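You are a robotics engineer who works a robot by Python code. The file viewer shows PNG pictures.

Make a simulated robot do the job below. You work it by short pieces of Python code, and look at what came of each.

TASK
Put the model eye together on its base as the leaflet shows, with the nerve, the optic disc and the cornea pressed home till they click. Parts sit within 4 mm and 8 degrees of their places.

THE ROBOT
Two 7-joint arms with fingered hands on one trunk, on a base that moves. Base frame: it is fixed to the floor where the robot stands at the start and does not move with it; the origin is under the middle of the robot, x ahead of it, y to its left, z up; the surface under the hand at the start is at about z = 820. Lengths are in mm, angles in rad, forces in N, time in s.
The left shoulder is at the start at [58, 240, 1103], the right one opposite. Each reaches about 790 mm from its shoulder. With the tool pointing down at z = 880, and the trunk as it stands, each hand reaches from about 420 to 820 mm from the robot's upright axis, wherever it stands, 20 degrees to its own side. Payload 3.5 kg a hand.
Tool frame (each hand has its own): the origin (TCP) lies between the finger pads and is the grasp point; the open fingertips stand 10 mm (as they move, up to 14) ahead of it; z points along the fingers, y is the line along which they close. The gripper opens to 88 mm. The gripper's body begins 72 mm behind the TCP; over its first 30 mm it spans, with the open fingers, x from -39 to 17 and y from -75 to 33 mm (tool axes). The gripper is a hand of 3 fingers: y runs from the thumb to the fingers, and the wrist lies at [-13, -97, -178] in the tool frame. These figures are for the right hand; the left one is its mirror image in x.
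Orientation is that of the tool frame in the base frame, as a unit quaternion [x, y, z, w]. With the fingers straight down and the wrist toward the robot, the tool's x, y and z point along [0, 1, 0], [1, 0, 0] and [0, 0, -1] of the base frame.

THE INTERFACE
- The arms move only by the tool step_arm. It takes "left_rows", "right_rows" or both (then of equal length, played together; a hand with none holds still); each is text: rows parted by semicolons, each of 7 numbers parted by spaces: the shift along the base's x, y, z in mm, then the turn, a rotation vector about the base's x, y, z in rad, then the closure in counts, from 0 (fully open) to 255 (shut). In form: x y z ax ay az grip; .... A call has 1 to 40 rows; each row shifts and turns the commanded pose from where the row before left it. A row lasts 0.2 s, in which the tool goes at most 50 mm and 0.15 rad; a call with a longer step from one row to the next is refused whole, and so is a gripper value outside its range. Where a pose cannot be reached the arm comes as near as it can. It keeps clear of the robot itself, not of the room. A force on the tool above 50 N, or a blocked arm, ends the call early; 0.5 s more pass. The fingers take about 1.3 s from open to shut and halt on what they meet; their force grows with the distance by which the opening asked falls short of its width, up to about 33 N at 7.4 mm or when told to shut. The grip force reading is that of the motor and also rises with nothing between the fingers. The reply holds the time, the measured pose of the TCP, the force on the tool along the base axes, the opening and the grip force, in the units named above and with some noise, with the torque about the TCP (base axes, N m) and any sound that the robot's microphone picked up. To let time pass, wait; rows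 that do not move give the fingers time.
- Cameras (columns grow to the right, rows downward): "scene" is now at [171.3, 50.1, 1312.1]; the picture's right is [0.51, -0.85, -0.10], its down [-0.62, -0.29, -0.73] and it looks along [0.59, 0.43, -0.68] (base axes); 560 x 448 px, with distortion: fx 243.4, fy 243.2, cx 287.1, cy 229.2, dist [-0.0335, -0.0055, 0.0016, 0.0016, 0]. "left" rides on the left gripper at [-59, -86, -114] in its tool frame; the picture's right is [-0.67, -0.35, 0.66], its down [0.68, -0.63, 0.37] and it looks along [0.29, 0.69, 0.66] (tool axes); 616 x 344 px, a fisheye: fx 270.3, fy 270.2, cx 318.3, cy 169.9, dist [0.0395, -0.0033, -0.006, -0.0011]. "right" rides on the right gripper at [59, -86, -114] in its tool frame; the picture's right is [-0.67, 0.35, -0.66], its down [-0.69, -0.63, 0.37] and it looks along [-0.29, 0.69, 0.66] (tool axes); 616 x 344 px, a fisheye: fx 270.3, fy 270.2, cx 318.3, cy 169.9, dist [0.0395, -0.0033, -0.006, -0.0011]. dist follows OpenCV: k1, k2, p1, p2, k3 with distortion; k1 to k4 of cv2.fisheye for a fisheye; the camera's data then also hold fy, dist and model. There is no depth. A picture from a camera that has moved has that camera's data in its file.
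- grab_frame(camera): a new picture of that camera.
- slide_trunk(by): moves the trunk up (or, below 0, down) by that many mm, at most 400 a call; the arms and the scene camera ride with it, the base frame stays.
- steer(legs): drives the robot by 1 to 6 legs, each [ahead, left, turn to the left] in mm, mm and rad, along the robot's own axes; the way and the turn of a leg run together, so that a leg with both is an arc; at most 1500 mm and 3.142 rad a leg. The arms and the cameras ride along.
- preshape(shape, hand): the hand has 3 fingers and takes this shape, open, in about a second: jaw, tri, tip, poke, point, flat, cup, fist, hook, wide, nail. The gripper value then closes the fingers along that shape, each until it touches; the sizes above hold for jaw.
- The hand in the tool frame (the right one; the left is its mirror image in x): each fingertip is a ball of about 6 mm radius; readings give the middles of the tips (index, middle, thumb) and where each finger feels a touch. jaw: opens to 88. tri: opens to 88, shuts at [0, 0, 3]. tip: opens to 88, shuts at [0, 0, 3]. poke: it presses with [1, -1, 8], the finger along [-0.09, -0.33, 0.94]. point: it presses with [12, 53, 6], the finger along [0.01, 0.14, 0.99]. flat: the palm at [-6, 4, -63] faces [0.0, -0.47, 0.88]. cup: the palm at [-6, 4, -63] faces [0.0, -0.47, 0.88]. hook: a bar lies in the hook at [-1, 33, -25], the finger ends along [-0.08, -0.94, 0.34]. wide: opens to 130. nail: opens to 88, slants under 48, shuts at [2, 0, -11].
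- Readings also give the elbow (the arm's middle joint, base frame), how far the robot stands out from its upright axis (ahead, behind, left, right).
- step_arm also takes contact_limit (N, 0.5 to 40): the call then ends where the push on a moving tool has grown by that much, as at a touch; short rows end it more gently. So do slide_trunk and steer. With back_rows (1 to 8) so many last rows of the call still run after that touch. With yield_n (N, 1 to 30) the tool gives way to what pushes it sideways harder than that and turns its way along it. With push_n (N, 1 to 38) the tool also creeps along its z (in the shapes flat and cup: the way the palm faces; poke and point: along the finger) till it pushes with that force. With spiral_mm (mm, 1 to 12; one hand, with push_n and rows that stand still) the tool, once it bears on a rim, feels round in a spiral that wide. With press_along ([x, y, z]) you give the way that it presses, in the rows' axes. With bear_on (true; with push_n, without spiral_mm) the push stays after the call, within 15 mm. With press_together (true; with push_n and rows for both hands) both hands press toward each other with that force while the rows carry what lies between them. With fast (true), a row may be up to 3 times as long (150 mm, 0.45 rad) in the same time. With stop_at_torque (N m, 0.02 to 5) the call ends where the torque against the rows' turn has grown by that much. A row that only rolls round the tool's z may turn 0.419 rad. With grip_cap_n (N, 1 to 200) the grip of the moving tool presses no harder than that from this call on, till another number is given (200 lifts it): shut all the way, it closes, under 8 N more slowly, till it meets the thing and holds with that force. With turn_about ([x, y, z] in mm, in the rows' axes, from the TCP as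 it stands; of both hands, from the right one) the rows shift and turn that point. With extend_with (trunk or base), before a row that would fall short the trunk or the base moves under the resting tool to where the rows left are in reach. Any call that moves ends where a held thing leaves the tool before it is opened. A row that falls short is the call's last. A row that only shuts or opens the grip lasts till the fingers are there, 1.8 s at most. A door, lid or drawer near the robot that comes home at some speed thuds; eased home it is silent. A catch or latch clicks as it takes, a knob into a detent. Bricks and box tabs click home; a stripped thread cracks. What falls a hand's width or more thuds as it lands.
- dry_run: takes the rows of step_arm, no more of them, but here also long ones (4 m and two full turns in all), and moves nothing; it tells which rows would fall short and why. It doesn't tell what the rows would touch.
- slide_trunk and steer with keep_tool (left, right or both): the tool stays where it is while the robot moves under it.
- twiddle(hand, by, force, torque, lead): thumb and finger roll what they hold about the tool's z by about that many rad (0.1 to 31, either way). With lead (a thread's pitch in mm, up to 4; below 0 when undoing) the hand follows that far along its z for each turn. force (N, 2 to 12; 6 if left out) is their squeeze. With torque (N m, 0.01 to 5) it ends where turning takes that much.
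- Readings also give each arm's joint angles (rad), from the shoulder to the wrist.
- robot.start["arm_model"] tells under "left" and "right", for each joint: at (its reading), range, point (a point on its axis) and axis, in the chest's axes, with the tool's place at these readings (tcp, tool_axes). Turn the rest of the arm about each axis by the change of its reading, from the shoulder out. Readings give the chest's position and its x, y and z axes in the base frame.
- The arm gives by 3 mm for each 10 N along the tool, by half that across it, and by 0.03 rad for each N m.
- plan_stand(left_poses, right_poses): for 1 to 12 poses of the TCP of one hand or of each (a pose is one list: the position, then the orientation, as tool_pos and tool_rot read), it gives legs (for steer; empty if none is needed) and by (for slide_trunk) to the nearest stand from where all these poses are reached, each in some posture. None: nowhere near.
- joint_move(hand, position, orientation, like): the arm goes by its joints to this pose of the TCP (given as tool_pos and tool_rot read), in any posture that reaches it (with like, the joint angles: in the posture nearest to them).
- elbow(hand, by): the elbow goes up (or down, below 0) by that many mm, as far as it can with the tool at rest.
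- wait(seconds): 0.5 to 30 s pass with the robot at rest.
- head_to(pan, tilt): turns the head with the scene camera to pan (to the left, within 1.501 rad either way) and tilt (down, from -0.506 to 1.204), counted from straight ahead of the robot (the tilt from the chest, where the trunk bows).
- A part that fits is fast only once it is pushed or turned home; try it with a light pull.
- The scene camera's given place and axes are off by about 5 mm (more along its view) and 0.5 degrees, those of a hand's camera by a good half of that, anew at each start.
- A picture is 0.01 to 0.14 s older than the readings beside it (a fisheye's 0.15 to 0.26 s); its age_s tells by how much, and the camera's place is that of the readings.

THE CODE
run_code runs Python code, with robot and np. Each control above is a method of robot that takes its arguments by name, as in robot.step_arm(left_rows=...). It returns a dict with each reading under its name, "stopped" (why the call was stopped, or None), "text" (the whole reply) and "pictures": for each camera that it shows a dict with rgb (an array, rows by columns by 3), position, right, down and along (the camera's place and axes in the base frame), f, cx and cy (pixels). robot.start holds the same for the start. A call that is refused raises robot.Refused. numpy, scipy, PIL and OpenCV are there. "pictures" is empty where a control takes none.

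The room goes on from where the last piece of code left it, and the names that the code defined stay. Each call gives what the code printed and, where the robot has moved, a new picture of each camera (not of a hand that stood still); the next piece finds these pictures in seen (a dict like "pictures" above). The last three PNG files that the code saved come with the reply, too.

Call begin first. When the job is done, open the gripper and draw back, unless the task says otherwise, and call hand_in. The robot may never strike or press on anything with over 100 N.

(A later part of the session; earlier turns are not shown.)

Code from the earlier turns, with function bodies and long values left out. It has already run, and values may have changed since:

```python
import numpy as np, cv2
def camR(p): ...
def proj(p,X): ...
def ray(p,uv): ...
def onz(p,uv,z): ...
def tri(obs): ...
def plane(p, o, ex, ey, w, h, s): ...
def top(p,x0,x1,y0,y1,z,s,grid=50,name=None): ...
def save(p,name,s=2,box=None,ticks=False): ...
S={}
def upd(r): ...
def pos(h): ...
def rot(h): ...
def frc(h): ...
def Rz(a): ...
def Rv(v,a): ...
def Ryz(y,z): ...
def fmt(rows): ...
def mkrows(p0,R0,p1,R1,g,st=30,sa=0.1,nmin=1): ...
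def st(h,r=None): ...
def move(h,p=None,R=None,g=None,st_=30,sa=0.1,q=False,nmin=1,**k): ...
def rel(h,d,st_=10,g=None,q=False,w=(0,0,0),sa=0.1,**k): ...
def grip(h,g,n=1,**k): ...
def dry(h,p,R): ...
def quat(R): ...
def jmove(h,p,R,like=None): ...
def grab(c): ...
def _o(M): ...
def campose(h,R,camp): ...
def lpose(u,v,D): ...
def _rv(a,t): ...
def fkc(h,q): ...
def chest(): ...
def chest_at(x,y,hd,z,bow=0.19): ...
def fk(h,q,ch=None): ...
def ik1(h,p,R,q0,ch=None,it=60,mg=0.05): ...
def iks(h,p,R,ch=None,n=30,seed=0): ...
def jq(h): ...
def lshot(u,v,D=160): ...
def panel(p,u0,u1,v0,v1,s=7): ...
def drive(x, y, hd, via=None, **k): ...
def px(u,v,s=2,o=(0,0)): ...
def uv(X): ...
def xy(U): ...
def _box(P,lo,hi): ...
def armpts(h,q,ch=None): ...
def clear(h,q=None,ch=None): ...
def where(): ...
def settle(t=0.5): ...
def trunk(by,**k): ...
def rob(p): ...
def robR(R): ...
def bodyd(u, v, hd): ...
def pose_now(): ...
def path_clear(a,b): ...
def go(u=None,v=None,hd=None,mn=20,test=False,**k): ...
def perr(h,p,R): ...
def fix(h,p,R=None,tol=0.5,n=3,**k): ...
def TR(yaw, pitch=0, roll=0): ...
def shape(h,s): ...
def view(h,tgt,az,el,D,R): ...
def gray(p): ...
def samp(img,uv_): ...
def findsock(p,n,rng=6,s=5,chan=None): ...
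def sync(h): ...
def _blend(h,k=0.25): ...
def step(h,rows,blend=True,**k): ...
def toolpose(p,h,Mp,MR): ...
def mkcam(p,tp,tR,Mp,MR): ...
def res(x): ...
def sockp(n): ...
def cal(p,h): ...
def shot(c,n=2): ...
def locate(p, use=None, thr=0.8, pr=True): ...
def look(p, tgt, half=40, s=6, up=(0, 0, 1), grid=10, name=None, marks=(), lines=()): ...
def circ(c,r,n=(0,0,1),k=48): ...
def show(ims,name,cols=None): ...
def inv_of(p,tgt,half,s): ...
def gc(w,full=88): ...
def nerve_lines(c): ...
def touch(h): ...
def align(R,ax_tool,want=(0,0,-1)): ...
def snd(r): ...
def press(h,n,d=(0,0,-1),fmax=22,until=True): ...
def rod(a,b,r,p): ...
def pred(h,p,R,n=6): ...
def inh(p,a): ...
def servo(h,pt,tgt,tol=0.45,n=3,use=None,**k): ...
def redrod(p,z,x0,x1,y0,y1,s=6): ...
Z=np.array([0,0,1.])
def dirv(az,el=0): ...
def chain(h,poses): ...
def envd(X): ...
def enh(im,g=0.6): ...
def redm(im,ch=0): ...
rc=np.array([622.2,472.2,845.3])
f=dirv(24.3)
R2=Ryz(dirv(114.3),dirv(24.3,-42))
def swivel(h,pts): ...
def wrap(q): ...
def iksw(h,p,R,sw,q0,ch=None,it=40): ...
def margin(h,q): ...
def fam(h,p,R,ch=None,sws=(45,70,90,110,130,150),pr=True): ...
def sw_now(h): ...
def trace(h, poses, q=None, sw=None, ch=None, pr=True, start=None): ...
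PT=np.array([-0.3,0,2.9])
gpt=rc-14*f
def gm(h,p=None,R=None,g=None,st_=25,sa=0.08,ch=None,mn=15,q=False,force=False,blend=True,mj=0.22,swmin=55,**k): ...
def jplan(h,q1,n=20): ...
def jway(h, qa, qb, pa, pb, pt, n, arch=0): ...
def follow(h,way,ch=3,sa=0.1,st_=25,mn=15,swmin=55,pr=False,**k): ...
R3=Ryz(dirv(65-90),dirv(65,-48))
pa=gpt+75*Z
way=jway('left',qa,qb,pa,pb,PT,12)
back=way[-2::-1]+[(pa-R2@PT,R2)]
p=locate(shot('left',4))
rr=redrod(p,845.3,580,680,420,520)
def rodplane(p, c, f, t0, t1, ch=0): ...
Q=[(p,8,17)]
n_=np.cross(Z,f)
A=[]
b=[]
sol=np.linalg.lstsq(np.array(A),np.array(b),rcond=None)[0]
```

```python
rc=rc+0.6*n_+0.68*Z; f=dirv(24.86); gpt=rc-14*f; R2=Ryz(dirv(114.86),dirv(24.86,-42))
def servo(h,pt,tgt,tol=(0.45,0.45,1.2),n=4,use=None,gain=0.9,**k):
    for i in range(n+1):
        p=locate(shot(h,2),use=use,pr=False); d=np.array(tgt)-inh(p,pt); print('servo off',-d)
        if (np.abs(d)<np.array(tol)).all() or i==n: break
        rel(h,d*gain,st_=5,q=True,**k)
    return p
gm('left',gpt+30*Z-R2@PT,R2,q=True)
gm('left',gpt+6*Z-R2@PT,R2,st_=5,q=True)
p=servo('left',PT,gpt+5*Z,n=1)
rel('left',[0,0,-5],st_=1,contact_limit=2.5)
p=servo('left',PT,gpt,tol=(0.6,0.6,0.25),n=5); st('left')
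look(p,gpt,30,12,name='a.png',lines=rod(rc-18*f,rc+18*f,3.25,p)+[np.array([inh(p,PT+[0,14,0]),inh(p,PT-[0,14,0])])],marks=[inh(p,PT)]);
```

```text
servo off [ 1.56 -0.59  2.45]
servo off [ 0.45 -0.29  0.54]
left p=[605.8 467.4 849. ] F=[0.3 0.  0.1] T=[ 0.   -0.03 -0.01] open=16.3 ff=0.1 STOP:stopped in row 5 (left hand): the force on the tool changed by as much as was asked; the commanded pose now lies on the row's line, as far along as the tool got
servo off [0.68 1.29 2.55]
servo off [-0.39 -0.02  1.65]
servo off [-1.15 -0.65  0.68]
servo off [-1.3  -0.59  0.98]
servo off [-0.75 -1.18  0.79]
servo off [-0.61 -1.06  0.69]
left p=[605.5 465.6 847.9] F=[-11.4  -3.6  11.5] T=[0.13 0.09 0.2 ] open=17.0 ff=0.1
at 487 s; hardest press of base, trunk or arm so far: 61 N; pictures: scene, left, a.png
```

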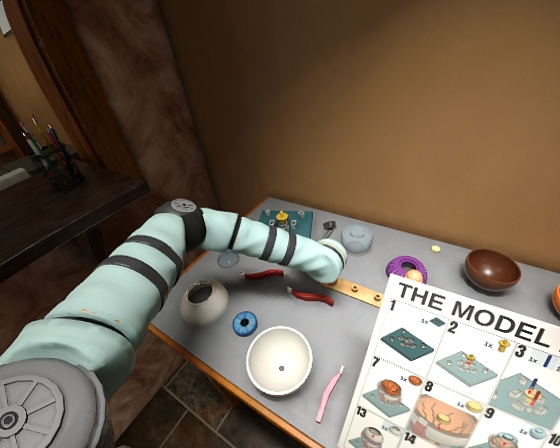

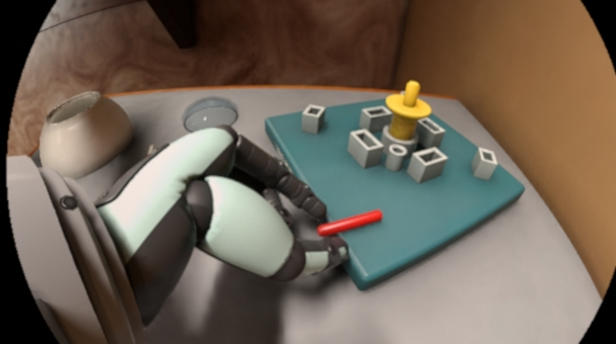

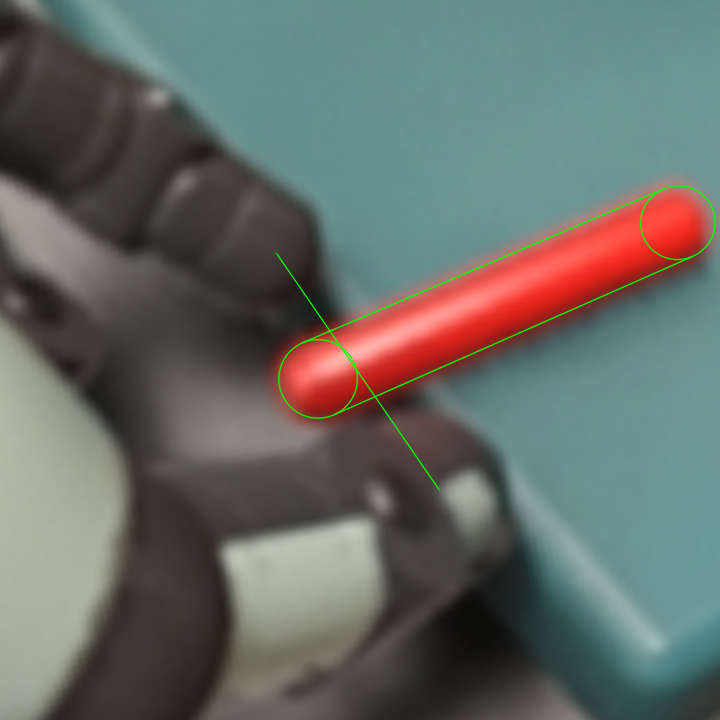

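```python
def servo(h,pt,tgt,tol=(0.45,0.45,1.2),n=4,use=None,gain=0.9,fmax=2.0,**k):
    for i in range(n+1):
        settle(0.5); F=np.array(S.get(h+'_mean force',frc(h)))
        p=locate(shot(h,2),use=use,pr=False); d=np.array(tgt)-inh(p,pt); print('servo off',-d,'F',F)
        if (np.abs(d)<np.array(tol)).all() or i==n or np.linalg.norm(F)>fmax: break
        rel(h,d*gain,st_=5,q=True,**k)
    return p
rel('left',[-4,-1.5,7],st_=3); sync('left')
p=locate(shot('left',2)); print(redrod(p,846,580,680,420,520))
p=servo('left',PT,rc-15.5*f+1.6*Z,tol=(0.6,0.6,0.4),n=4)
```

```text
left p=[604.3 465.8 849.5] F=[-0.2 -0.6  0.1] T=[0.   0.01 0.03] open=14.8 ff=0.1
locate ['a', 'm180', 'm270', 'p1'] shift [0.93 0.62 1.04] [ 0.02  0.03 -0.03] rms px 0.12
(array([621.58, 472.55]), np.float64(24.58365814171863), np.float64(42.58567845298196))
servo off [0.1  0.83 1.41] F [0.19 0.45 0.53]
servo off [-0.05  0.04  0.29] F [-0.22  0.19 -0.09]
at 491 s; hardest press of base, trunk or arm so far: 61 N; pictures: scene
```

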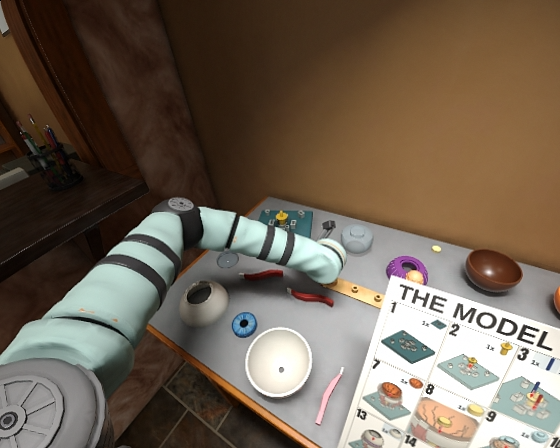

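```python
gpt=rc-16.5*f
p=servo('left',PT,gpt,tol=(0.5,0.5,0.25),n=4,fmax=1.2); st('left')
look(p,gpt,30,12,name='a.png',lines=rod(rc-18*f,rc+18*f,3.25,p)+[np.array([inh(p,PT+[0,14,0]),inh(p,PT-[0,14,0])])],marks=[inh(p,PT)]);
```

```text
servo off [0.85 0.48 1.87] F [ 0.04  0.24 -0.44]
servo off [-0.22 -0.17  0.34] F [ 0.29 -0.35  0.1 ]
servo off [0.52 0.05 0.28] F [-1.67 -0.39  1.34]
left p=[604.5 465.1 846.7] F=[-1.   0.1  2.2] T=[0.05 0.02 0.02] open=16.4 ff=0.0
at 495 s; hardest press of base, trunk or arm so far: 61 N; pictures: scene, a.png
```

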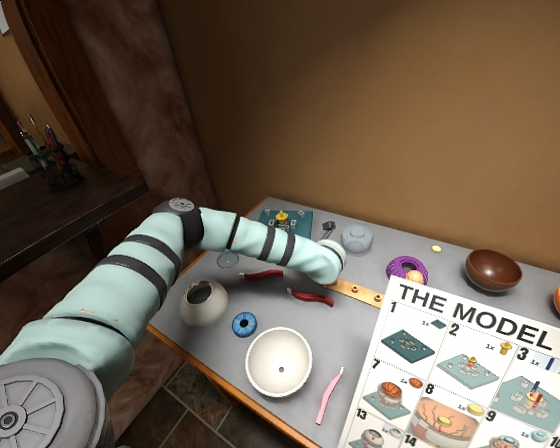

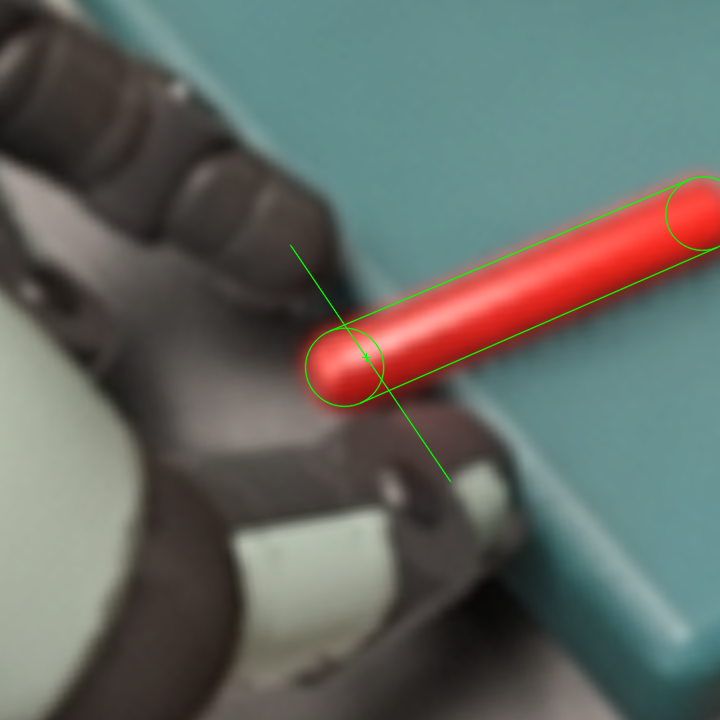

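```python
rel('left',-0.9*f+[0,0,0.2],q=True)
p0=locate(shot('left',2),pr=False); print(inh(p0,PT)-gpt,frc('left'))
grip('left',255,grip_cap_n=2); settle(1.0); st('left'); print(touch('left'))
p1=locate(shot('left',3),pr=False)
rel('left',[0,0,3]); 
ps=[p1]
for i in range(3):
    settle(1.5); print(S['time'],S['left_opening'],S['left_finger_force'],touch('left')); ps.append(shot('left',3))
f_t=p0['tR'].T@f; rc_t=p0['tR'].T@(rc-p0['tp'])
show([look(q,inh(q,rc_t),(26,14),14,up=q['tR']@(p0['tR'].T@np.cross(Z,f)),lines=rod(inh(q,rc_t-18*f_t),inh(q,rc_t+18*f_t),3.25,q)) for q in ps],'a.png',2)
```

```text
[-0.    0.42  0.23] [0.7 0.4 0.1]
left p=[603.6 464.4 846.9] F=[-0.3  0.1  0.4] T=[0.01 0.01 0.  ] open=3.8 ff=1.8
left p=[603.5 464.2 846.9] F=[-0.8 -0.2  0.7] T=[0.02 0.02 0.  ] open=3.0 ff=2.1
['left_fingertips: [[-1.3, 6.9, 4.8], [8.2, -3.3, -42.2], [0.0, -7.7, 2.2]]', 'left_touch: [[-0.9, 4.5, 5.0], -, [1.6, -3.2, 4.3]]']
left p=[602.3 463.9 848.8] F=[ 0.7  0.1 -0.4] T=[0.01 0.01 0.  ] open=1.7 ff=2.1
501.0 1.7 1.5 ['left_fingertips: [[-1.3, 6.9, 4.8], [8.2, -3.3, -42.2], [0.3, -8.5, 3.0]]', 'left_touch: [[0.0, 2.9, 4.6], -, [1.2, -3.6, 4.8]]']
503.0 1.7 2.3 ['left_fingertips: [[-1.3, 6.9, 4.8], [8.2, -3.3, -42.2], [0.3, -8.5, 3.0]]', 'left_touch: [[0.1, 3.1, 4.8], -, [1.6, -4.2, 4.4]]']
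505.0 1.7 2.0 ['left_fingertips: [[-1.3, 6.9, 4.8], [8.2, -3.3, -42.2], [0.3, -8.5, 3.0]]', 'left_touch: [[-0.4, 2.3, 4.9], -, [1.3, -4.3, 3.5]]']
at 506 s; hardest press of base, trunk or arm so far: 61 N; pictures: scene, left, a.png
```

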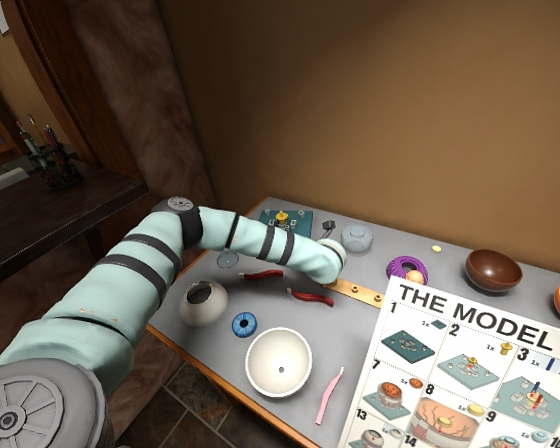

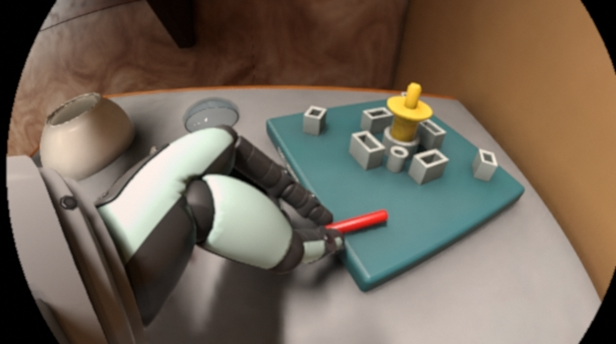

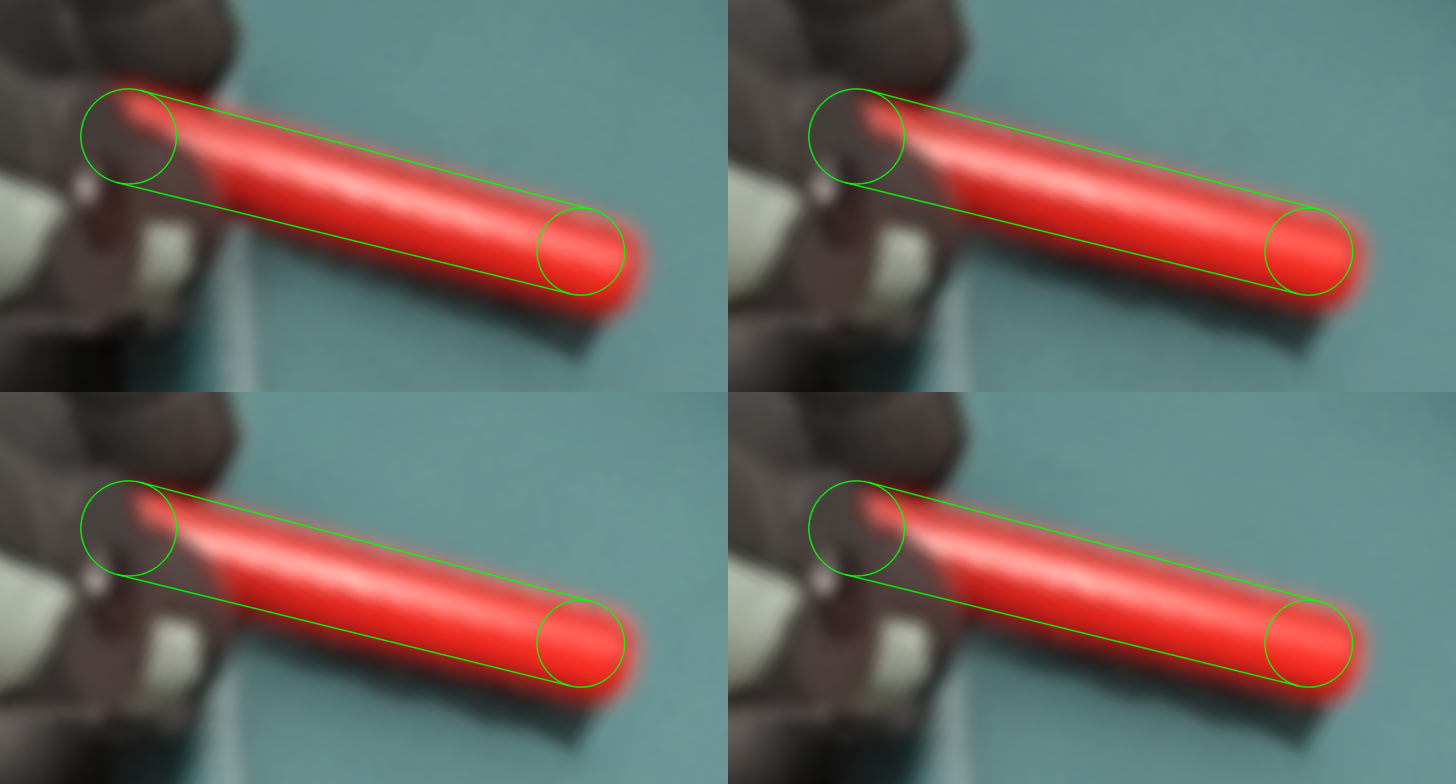

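```python
print('lifted by',inh(locate(ps[-1],pr=False),rc_t)-rc)
rel('left',-2.5*f+[0,0,-1.5],st_=1); 
p=locate(shot('left',2),pr=False); print(inh(p,rc_t)-rc,frc('left'))
grip('left',gc(16)); settle()
p=locate(shot('left',4)); rr=redrod(p,846,580,680,420,520); print(rr,inh(p,PT))
look(p,gpt,30,12,name='a.png',lines=rod(rc-18*f,rc+18*f,3.25,p),marks=[inh(p,PT)]);
```

```text
lifted by [-0.14 -0.87  2.74]
left p=[600.8 462.3 850.3] F=[ 0.1 -0.7 -0.5] T=[ 0.01 -0.03 -0.02] open=1.7 ff=1.8
[-2.74 -2.42  2.65] [-1.  -0.2 -0.5]
left p=[600.8 462.2 850.2] F=[0.  0.6 0.1] T=[0.02 0.01 0.02] open=13.9 ff=0.0
locate ['a', 'm180', 'm270', 'p1'] shift [0.96 0.76 0.88] [ 0.02 -0.   -0.  ] rms px 0.09
(array([619.2 , 470.62]), np.float64(23.48548688126827), np.float64(42.8825188799879)) [604.21 463.81 848.88]
at 509 s; hardest press of base, trunk or arm so far: 61 N; pictures: scene, left, a.png
```

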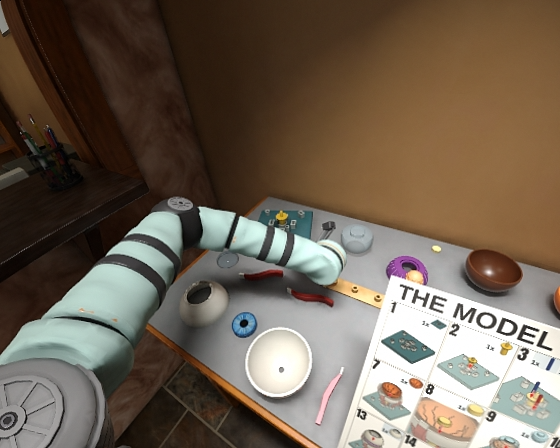

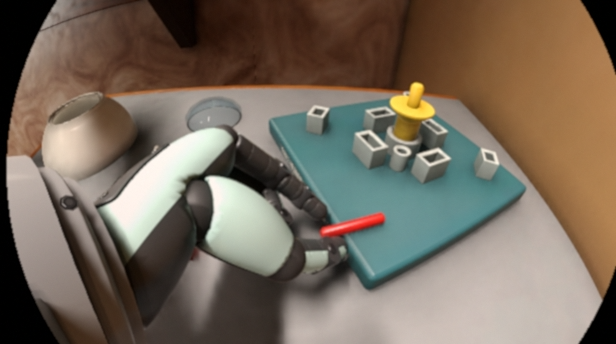

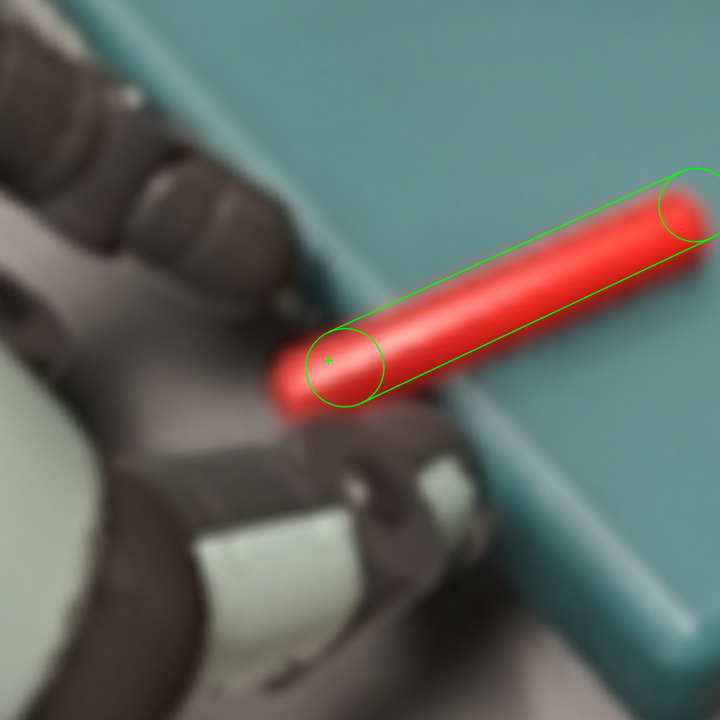

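```python
rc=np.r_[rr[0],846.0]; f=dirv(rr[1]); gpt=rc-15.3*f-1.3*Z
p0=servo('left',PT,gpt,tol=(0.6,0.6,0.25),n=5,fmax=1.2)
print(redrod(p0,846,580,680,420,520))
grip('left',255,grip_cap_n=2); settle(1.0); st('left'); print(touch('left'))
p1=locate(shot('left',3),pr=False)
rel('left',[0,0,4]); 
ps=[p1]
for i in range(3):
    settle(1.0); print(S['time'],S['left_opening'],S['left_finger_force'],touch('left')); ps.append(shot('left',3))
f_t=p0['tR'].T@f; rc_t=p0['tR'].T@(rc-p0['tp'])
show([look(q,inh(q,rc_t),(26,14),14,up=q['tR']@(p0['tR'].T@np.cross(Z,f)),lines=rod(inh(q,rc_t-18*f_t),inh(q,rc_t+18*f_t),3.25,q)) for q in ps],'a.png',2)
```

```text
servo off [-0.95 -0.71  4.18] F [ 0.09 -0.17 -0.43]
servo off [-0.31  0.47 -0.36] F [-0.42 -0.05 -0.1 ]
servo off [-0.33  0.6  -0.41] F [ 0.14  0.1  -0.22]
servo off [-0.02  0.24 -0.14] F [-0.03  0.09 -0.13]
(array([619.38, 470.81]), np.float64(23.674502068888255), np.float64(42.677844697925515))
left p=[601.8 463.4 844.2] F=[-0.3  0.3  1.1] T=[-0.01  0.01 -0.02] open=0.2 ff=1.9
left p=[601.8 463.3 844.3] F=[0.7 0.2 0.6] T=[ 0.   -0.01 -0.03] open=0.2 ff=2.2
['left_fingertips: [[-1.1, 5.6, 3.9], [7.3, -4.0, -42.1], [0.0, -9.2, 3.6]]', 'left_touch: [[-0.7, 2.1, 4.3], -, [-0.4, -5.2, 3.7]]']
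left p=[603.3 463.6 849.2] F=[-0.7  0.6  0. ] T=[ 0.01  0.01 -0.03] open=0.2 ff=2.1
518.9 0.2 2.1 ['left_fingertips: [[-1.1, 5.6, 3.9], [6.4, -3.2, -43.3], [-0.6, -9.7, 2.9]]', 'left_touch: [[-0.4, 2.1, 3.9], -, [-1.0, -4.4, 4.0]]']
520.4 0.2 1.9 ['left_fingertips: [[-1.1, 5.6, 3.9], [6.4, -3.2, -43.3], [-0.2, -10.4, 2.9]]', 'left_touch: [[0.4, 1.6, 4.9], -, [0.2, -5.3, 4.0]]']
521.9 0.2 2.0 ['left_fingertips: [[-1.1, 5.6, 3.9], [6.4, -3.2, -43.3], [-0.4, -8.8, 4.1]]', 'left_touch: [[-0.3, 1.9, 4.5], -, [0.1, -5.1, 3.8]]']
at 522 s; hardest press of base, trunk or arm so far: 61 N; pictures: scene, left, a.png
```

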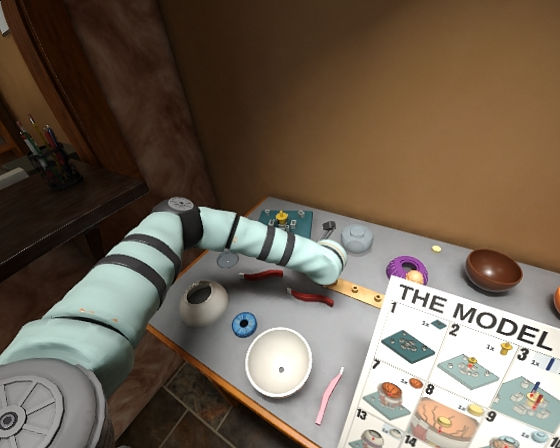

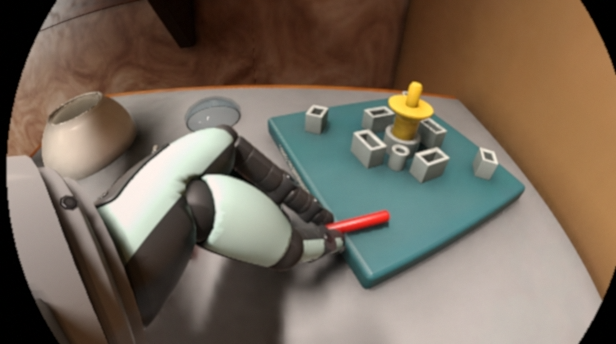

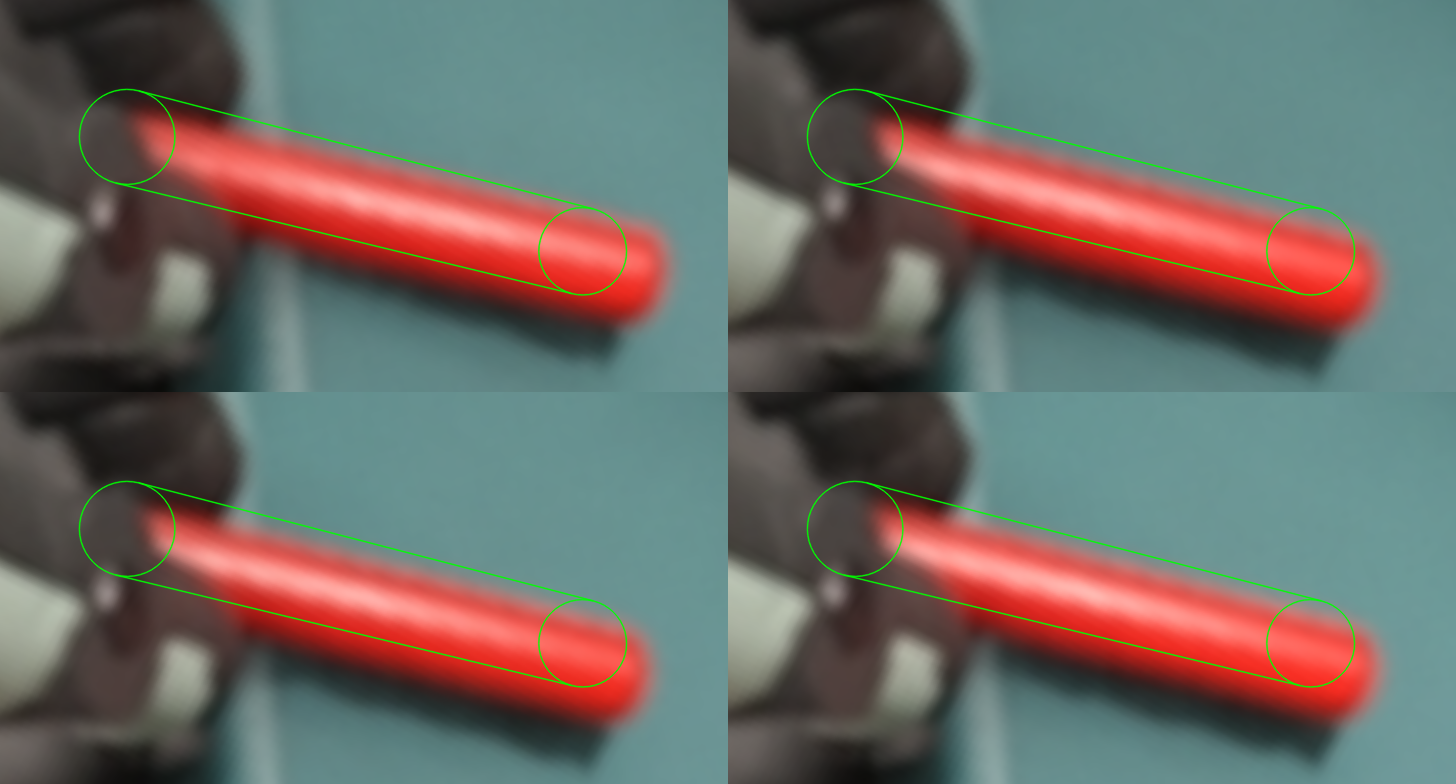

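```python
foot_t=rc_t+21*f_t+np.array([0.0,-1.6,1.0]); top_t=foot_t-39*f_t
R3=align(R3,f_t); print(R3,foot_t,f_t)
gm('left',pa-R2@PT,R2,st_=20,ch=10,q=True)
follow('left',way,ch=8,sa=0.15)
gm('left',sockp('a')+12*Z+[-1.5,-5,0]-R3@foot_t,R3,st_=10,ch=10)
gm('left',sockp('a')+4*Z-R3@foot_t,R3,st_=5,ch=10,q=True)
p=locate(shot('left',3)); print(inh(p,foot_t)-sockp('a'),touch('left'))
def rl(p): return rod(inh(p,top_t),inh(p,foot_t),3.25,p)[:2]+[circ(inh(p,foot_t),3.25,p['tR']@f_t),circ(sockp('a'),4),circ(sockp('a'),7)]
show([look(p,sockp('a')+12*Z,30,12),look(p,sockp('a')+12*Z,30,12,lines=rl(p))],'a.png')
```

```text
[[ 0.3   0.91  0.3 ]
 [ 0.68 -0.42  0.6 ]
 [ 0.67  0.02 -0.74]] [-25.57  -2.58  29.88] [-0.67 -0.02  0.74]
left p=[647.4 525.5 922.9] F=[-0.6 -0.2  0.4] T=[0.   0.01 0.02] open=5.5 ff=1.8
err 2.4 mm 0.4 deg q [ 1.01  1.14 -0.83  1.62  0.87 -1.08  0.36] sw 82 ('ledge', 89) left p=[655.5 526.2 909.3] F=[ 0.5 -0.3  1.4] T=[ 0.02 -0.02 -0.03] open=5.5 ff=2.0
locate ['m90'] shift [-0.54  0.4  -0.13] [0.   0.01 0.01] rms px 0.05
[-0.11  1.68  5.37] []
at 535 s; hardest press of base, trunk or arm so far: 61 N; pictures: scene, left, a.png
```

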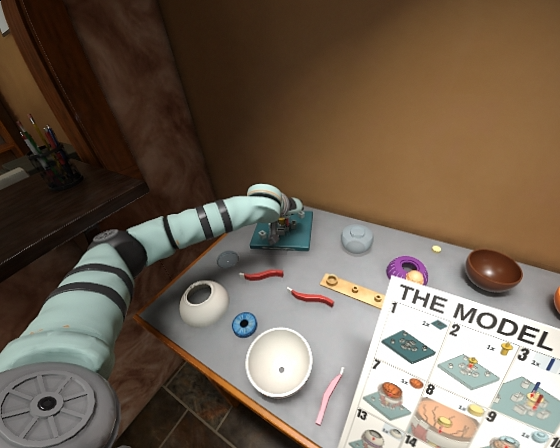

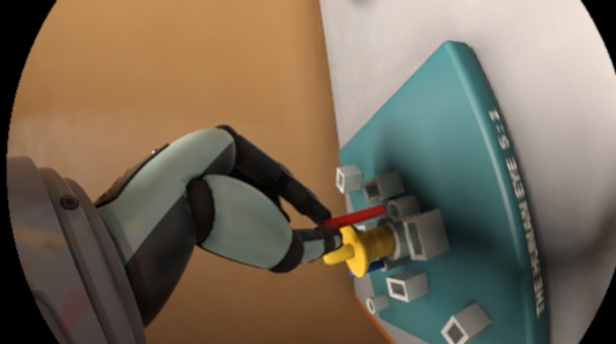

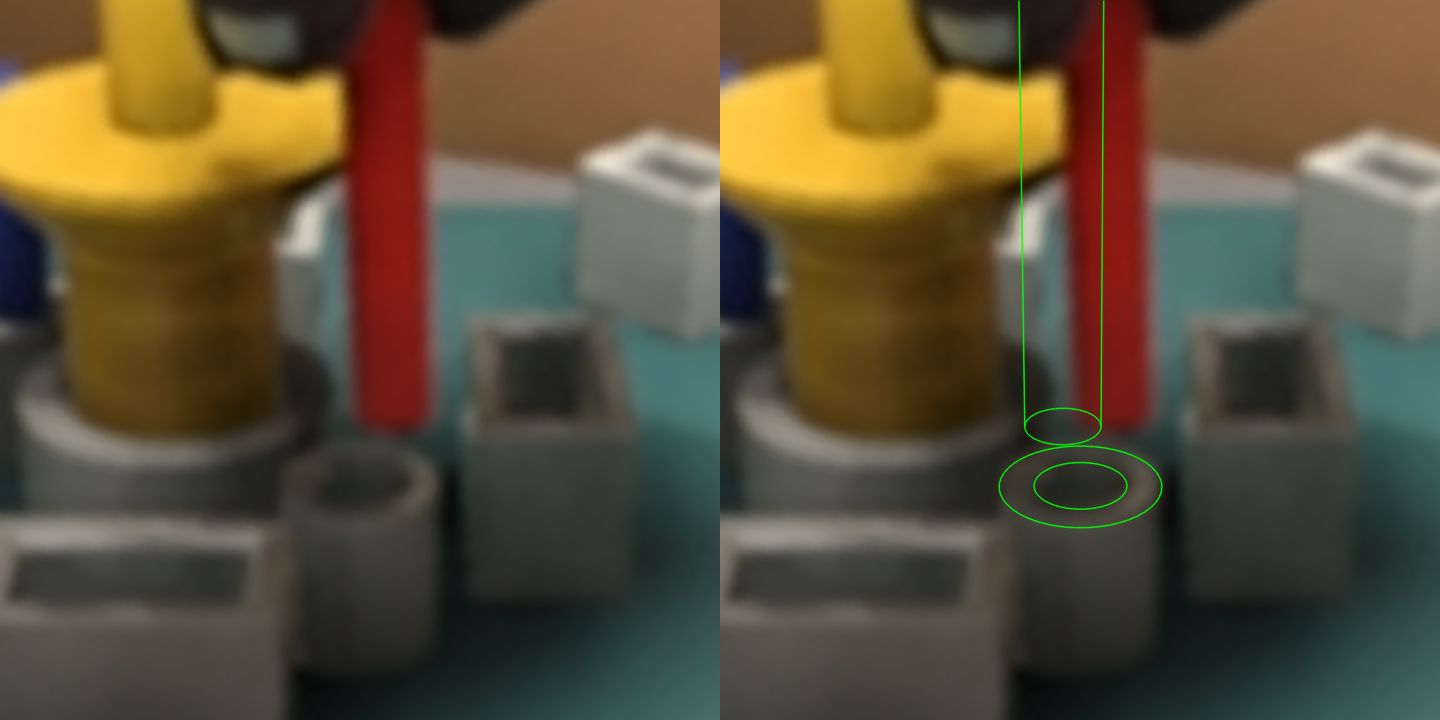

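```python
ims=[]
for i in range(3):
    settle(0.5); print(S['time'],S['left_opening'],S['left_finger_force'],touch('left')); p=shot('left',2); ims.append(look(p,sockp('a')+18*Z,(20,32),10,lines=rl(p)))
show(ims,'a.png')
```

```text
535.5 5.5 1.7 ['left_fingertips: [[0.1, 9.3, 3.2], [6.4, -3.2, -43.3], [0.1, -8.0, 1.6]]', 'left_touch: [[-0.5, 3.5, 2.6], -, [0.5, -2.7, 1.9]]']
536.5 5.5 1.6 ['left_fingertips: [[0.1, 9.3, 3.2], [6.4, -3.2, -43.3], [0.1, -8.0, 1.6]]', 'left_touch: [[-1.1, 3.3, 3.9], -, [-0.6, -2.9, 1.3]]']
537.6 5.5 2.3 ['left_fingertips: [[0.1, 9.3, 3.2], [6.4, -3.2, -43.3], [0.1, -8.0, 1.6]]', 'left_touch: [[-1.2, 3.7, 3.1], -, [-0.7, -3.6, 2.4]]']
at 538 s; hardest press of base, trunk or arm so far: 61 N; pictures: scene, a.png
```

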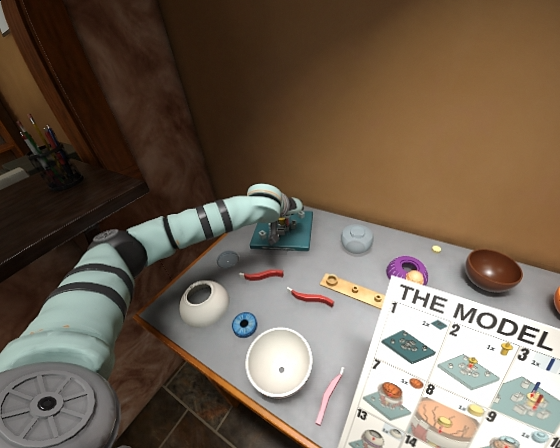

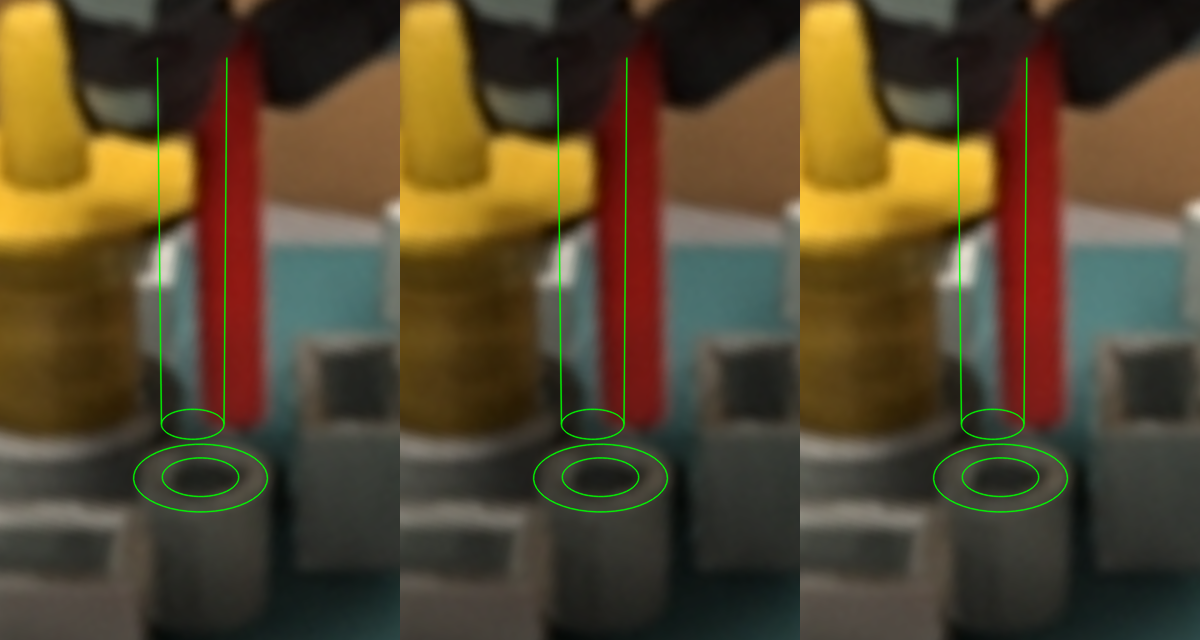

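```python
tips=np.array(S['left_fingertips']); pc=np.array([-0.6,0.25,2.5])
print(rc_t,f_t,foot_t,top_t, rc_t-15.3*f_t)
L=[circ(inh(p,t),4.7,inh(p,t)-p['position']) for t in tips[[0,2]]]
im1=enh(look(p,inh(p,pc)-10*Z,(25,35),12,lines=L+rl(p),marks=[inh(p,pc)]))
q=ps[-1]; L=[circ(inh(q,t),4.7,inh(q,t)-q['position']) for t in([-1.1,5.6,3.9],[-0.4,-9.5,3.3])]
im2=enh(look(q,inh(q,pc+10*f_t),(25,35),12,up=-q['tR']@f_t,lines=L+rod(inh(q,top_t),inh(q,foot_t),3.25,q)[:2],marks=[inh(q,[-0.2,-1.6,4.1])]))
show([im1,im2],'a.png')
```

```text
[-11.54  -0.54  13.26] [-0.67 -0.02  0.74] [-25.57  -2.58  29.88] [ 0.49 -1.77  0.87] [-1.32 -0.22  1.88]
at 538 s; hardest press of base, trunk or arm so far: 61 N; pictures: a.png
```

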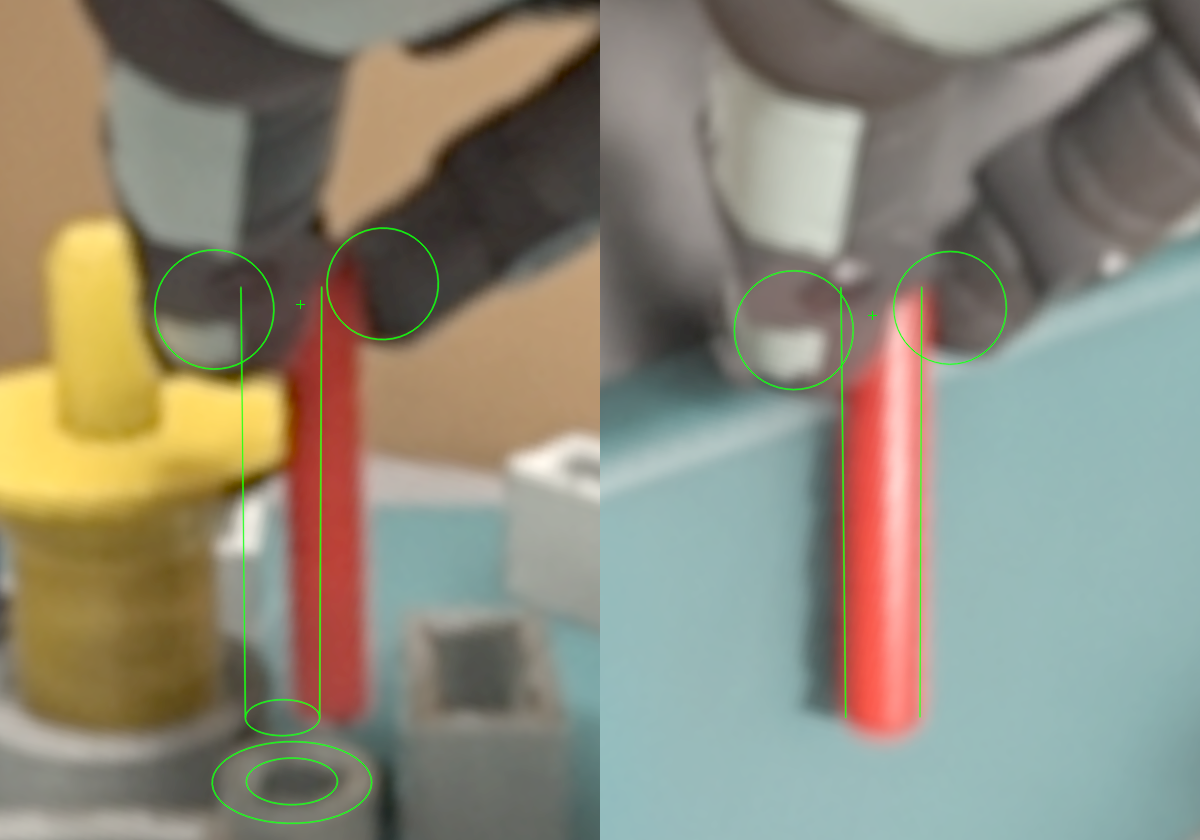

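```python
los=sockp('a')-p['position']; los[2]=0; los/=np.linalg.norm(los); rt=np.cross(los,Z); print(los,rt)
sh=p['tR'].T@(4.0*rt+0.9*Z); foot_t=foot_t+sh; top_t=top_t+sh
def sockoff(p):
    f_=findsock(p,'a',3); return None if f_ is None else (round(f_[1],2),f_[2][:2].round(1))
p=servo('left',foot_t,sockp('a')+3*Z,tol=(0.5,0.5,1.0),n=3); print(sockoff(p))
ims=[enh(look(p,sockp('a')+3*Z,(12,14),16,lines=rl(p)))]
ims2=[enh(look(p,sockp('a')+3*Z,(12,14),16))]
show(ims+ims2,'a.png'); print(touch('left'))
```

```text
[0.86 0.52 0.  ] [ 0.52 -0.86  0.  ]
servo off [ 2.23 -1.73  3.41] F [ 0.36  0.03 -0.87]
servo off [ 0.07 -0.13 -0.12] F [0.13 0.08 0.51]
(0.58, array([-0.2,  0.3]))
[]
at 541 s; hardest press of base, trunk or arm so far: 61 N; pictures: scene, left, a.png
```

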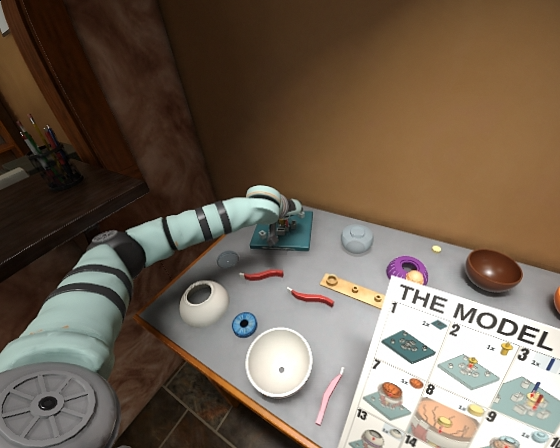

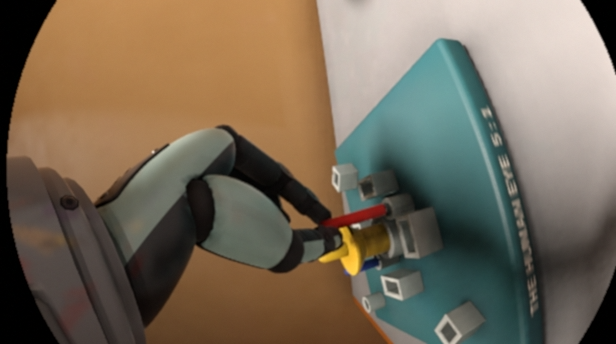

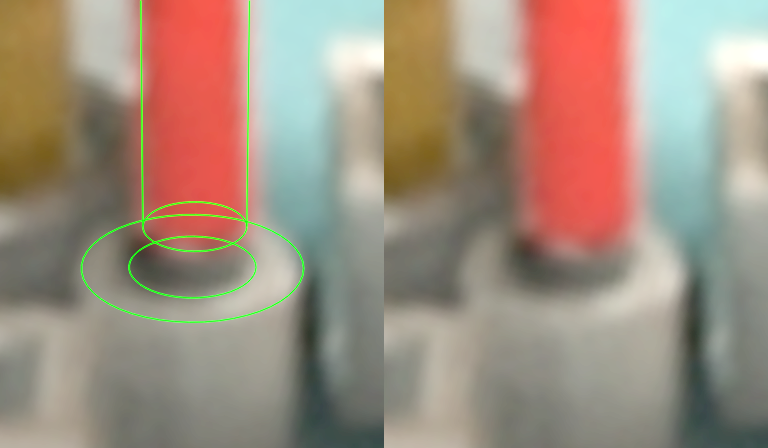

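```python
ims=[];ims2=[]
for i in range(3):
    r=rel('left',[0,0,-2],st_=1,q=True); settle(0.5); F=S['left_mean force']; t_=touch('left')
    p=locate(shot('left',3),pr=False); print(inh(p,foot_t)-sockp('a'),F,t_)
    ims.append(enh(look(p,sockp('a')+12*Z,(12,26),12,lines=rl(p)))); ims2.append(enh(look(p,sockp('a')+12*Z,(12,26),12)))
    if F[2]>1.2: break
show(ims+ims2,'a.png')
```

```text
[ 0.08 -0.54  0.88] [-0.06, 0.37, 0.07] ['left_fingertips: [[0.1, 9.3, 3.2], [6.4, -3.2, -43.3], [0.1, -8.0, 1.6]]', 'left_touch: [[-0.9, 3.0, 2.8], -, [-0.4, -2.6, 2.4]]']
[-0.06 -1.21 -0.85] [0.37, 0.59, 0.96] ['left_fingertips: [[0.1, 9.3, 3.2], [6.4, -3.2, -43.3], [0.1, -8.0, 1.6]]', 'left_touch: [[-0.8, 3.5, 2.5], -, [-0.5, -2.2, 2.4]]']
[ 0.48 -1.31 -2.33] [0.21, 0.0, 1.95] ['left_fingertips: [[0.1, 9.3, 3.2], [6.4, -3.2, -43.3], [0.1, -8.0, 1.6]]', 'left_touch: [[-0.1, 4.0, 3.3], -, [0.0, -1.8, 2.5]]']
at 546 s; hardest press of base, trunk or arm so far: 61 N; pictures: scene, left, a.png
```

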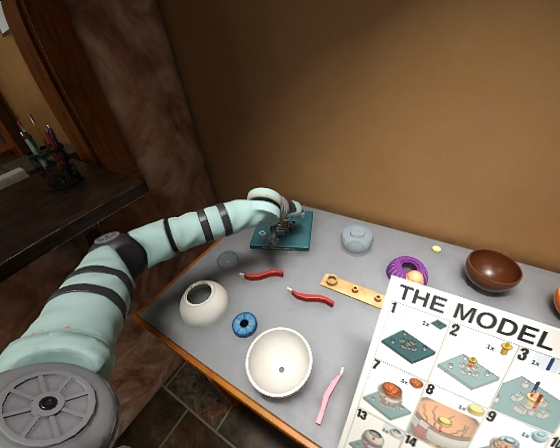

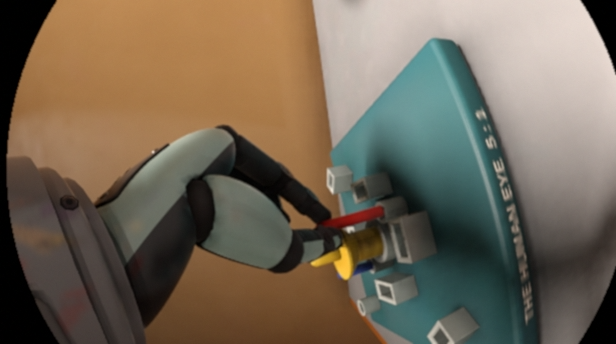

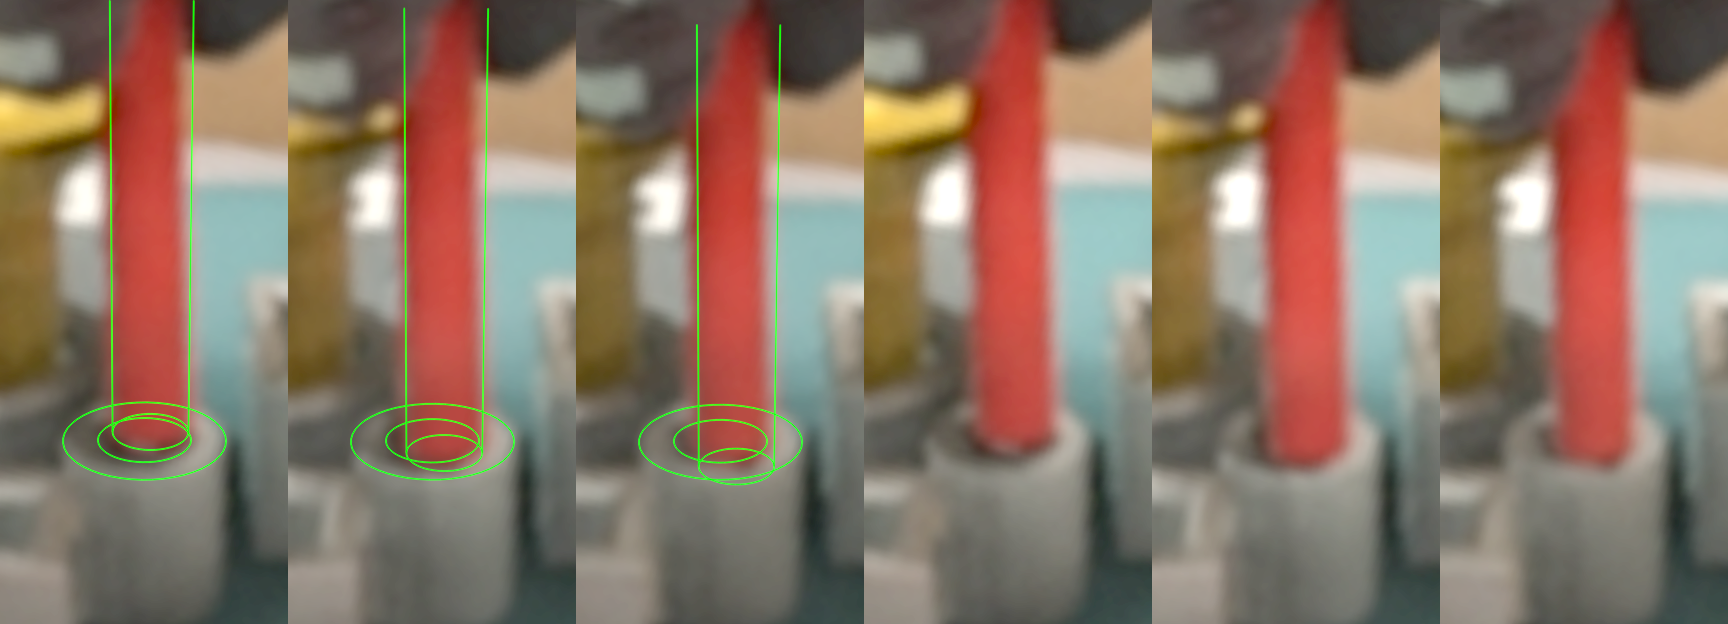

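```python
rel('left',[0,0,3.5],q=True)
p=servo('left',foot_t,sockp('a')+1.5*Z+0.6*los-0.2*rt,tol=(0.35,0.35,1.0),n=4)
ims=[enh(look(p,sockp('a')+12*Z,(12,26),12,lines=rl(p)))];ims2=[enh(look(p,sockp('a')+12*Z,(12,26),12))]
for i in range(2):
    r=rel('left',[0,0.3,-2],st_=1,q=True); settle(0.5); F=S['left_mean force']; t_=touch('left')
    p=locate(shot('left',3),pr=False); print(inh(p,foot_t)-sockp('a'),F,t_)
    ims.append(enh(look(p,sockp('a')+12*Z,(12,26),12,lines=rl(p)))); ims2.append(enh(look(p,sockp('a')+12*Z,(12,26),12)))
    if F[2]>1.2: break
show(ims+ims2,'a.png')
```

```text
servo off [-0.23 -0.89 -0.71] F [-0.13  0.01 -0.05]
servo off [-0.23 -0.89 -0.72] F [-0.04 -0.03 -0.27]
servo off [ 0.24 -0.03  0.55] F [-0.19 -0.11 -0.28]
[0.63 1.15 0.11] [-0.22, -0.15, 0.18] ['left_fingertips: [[0.1, 9.3, 3.2], [6.4, -3.2, -43.3], [0.1, -8.0, 1.6]]', 'left_touch: [[-0.9, 3.6, 2.5], -, [-0.3, -2.8, 2.3]]']
[ 0.54  0.55 -2.15] [0.15, 0.31, -0.24] ['left_fingertips: [[0.1, 9.3, 3.2], [6.4, -3.2, -43.3], [0.1, -8.0, 1.6]]', 'left_touch: [[-0.8, 3.9, 2.8], -, [-0.4, -2.8, 2.2]]']
at 554 s; hardest press of base, trunk or arm so far: 61 N; pictures: scene, a.png
```

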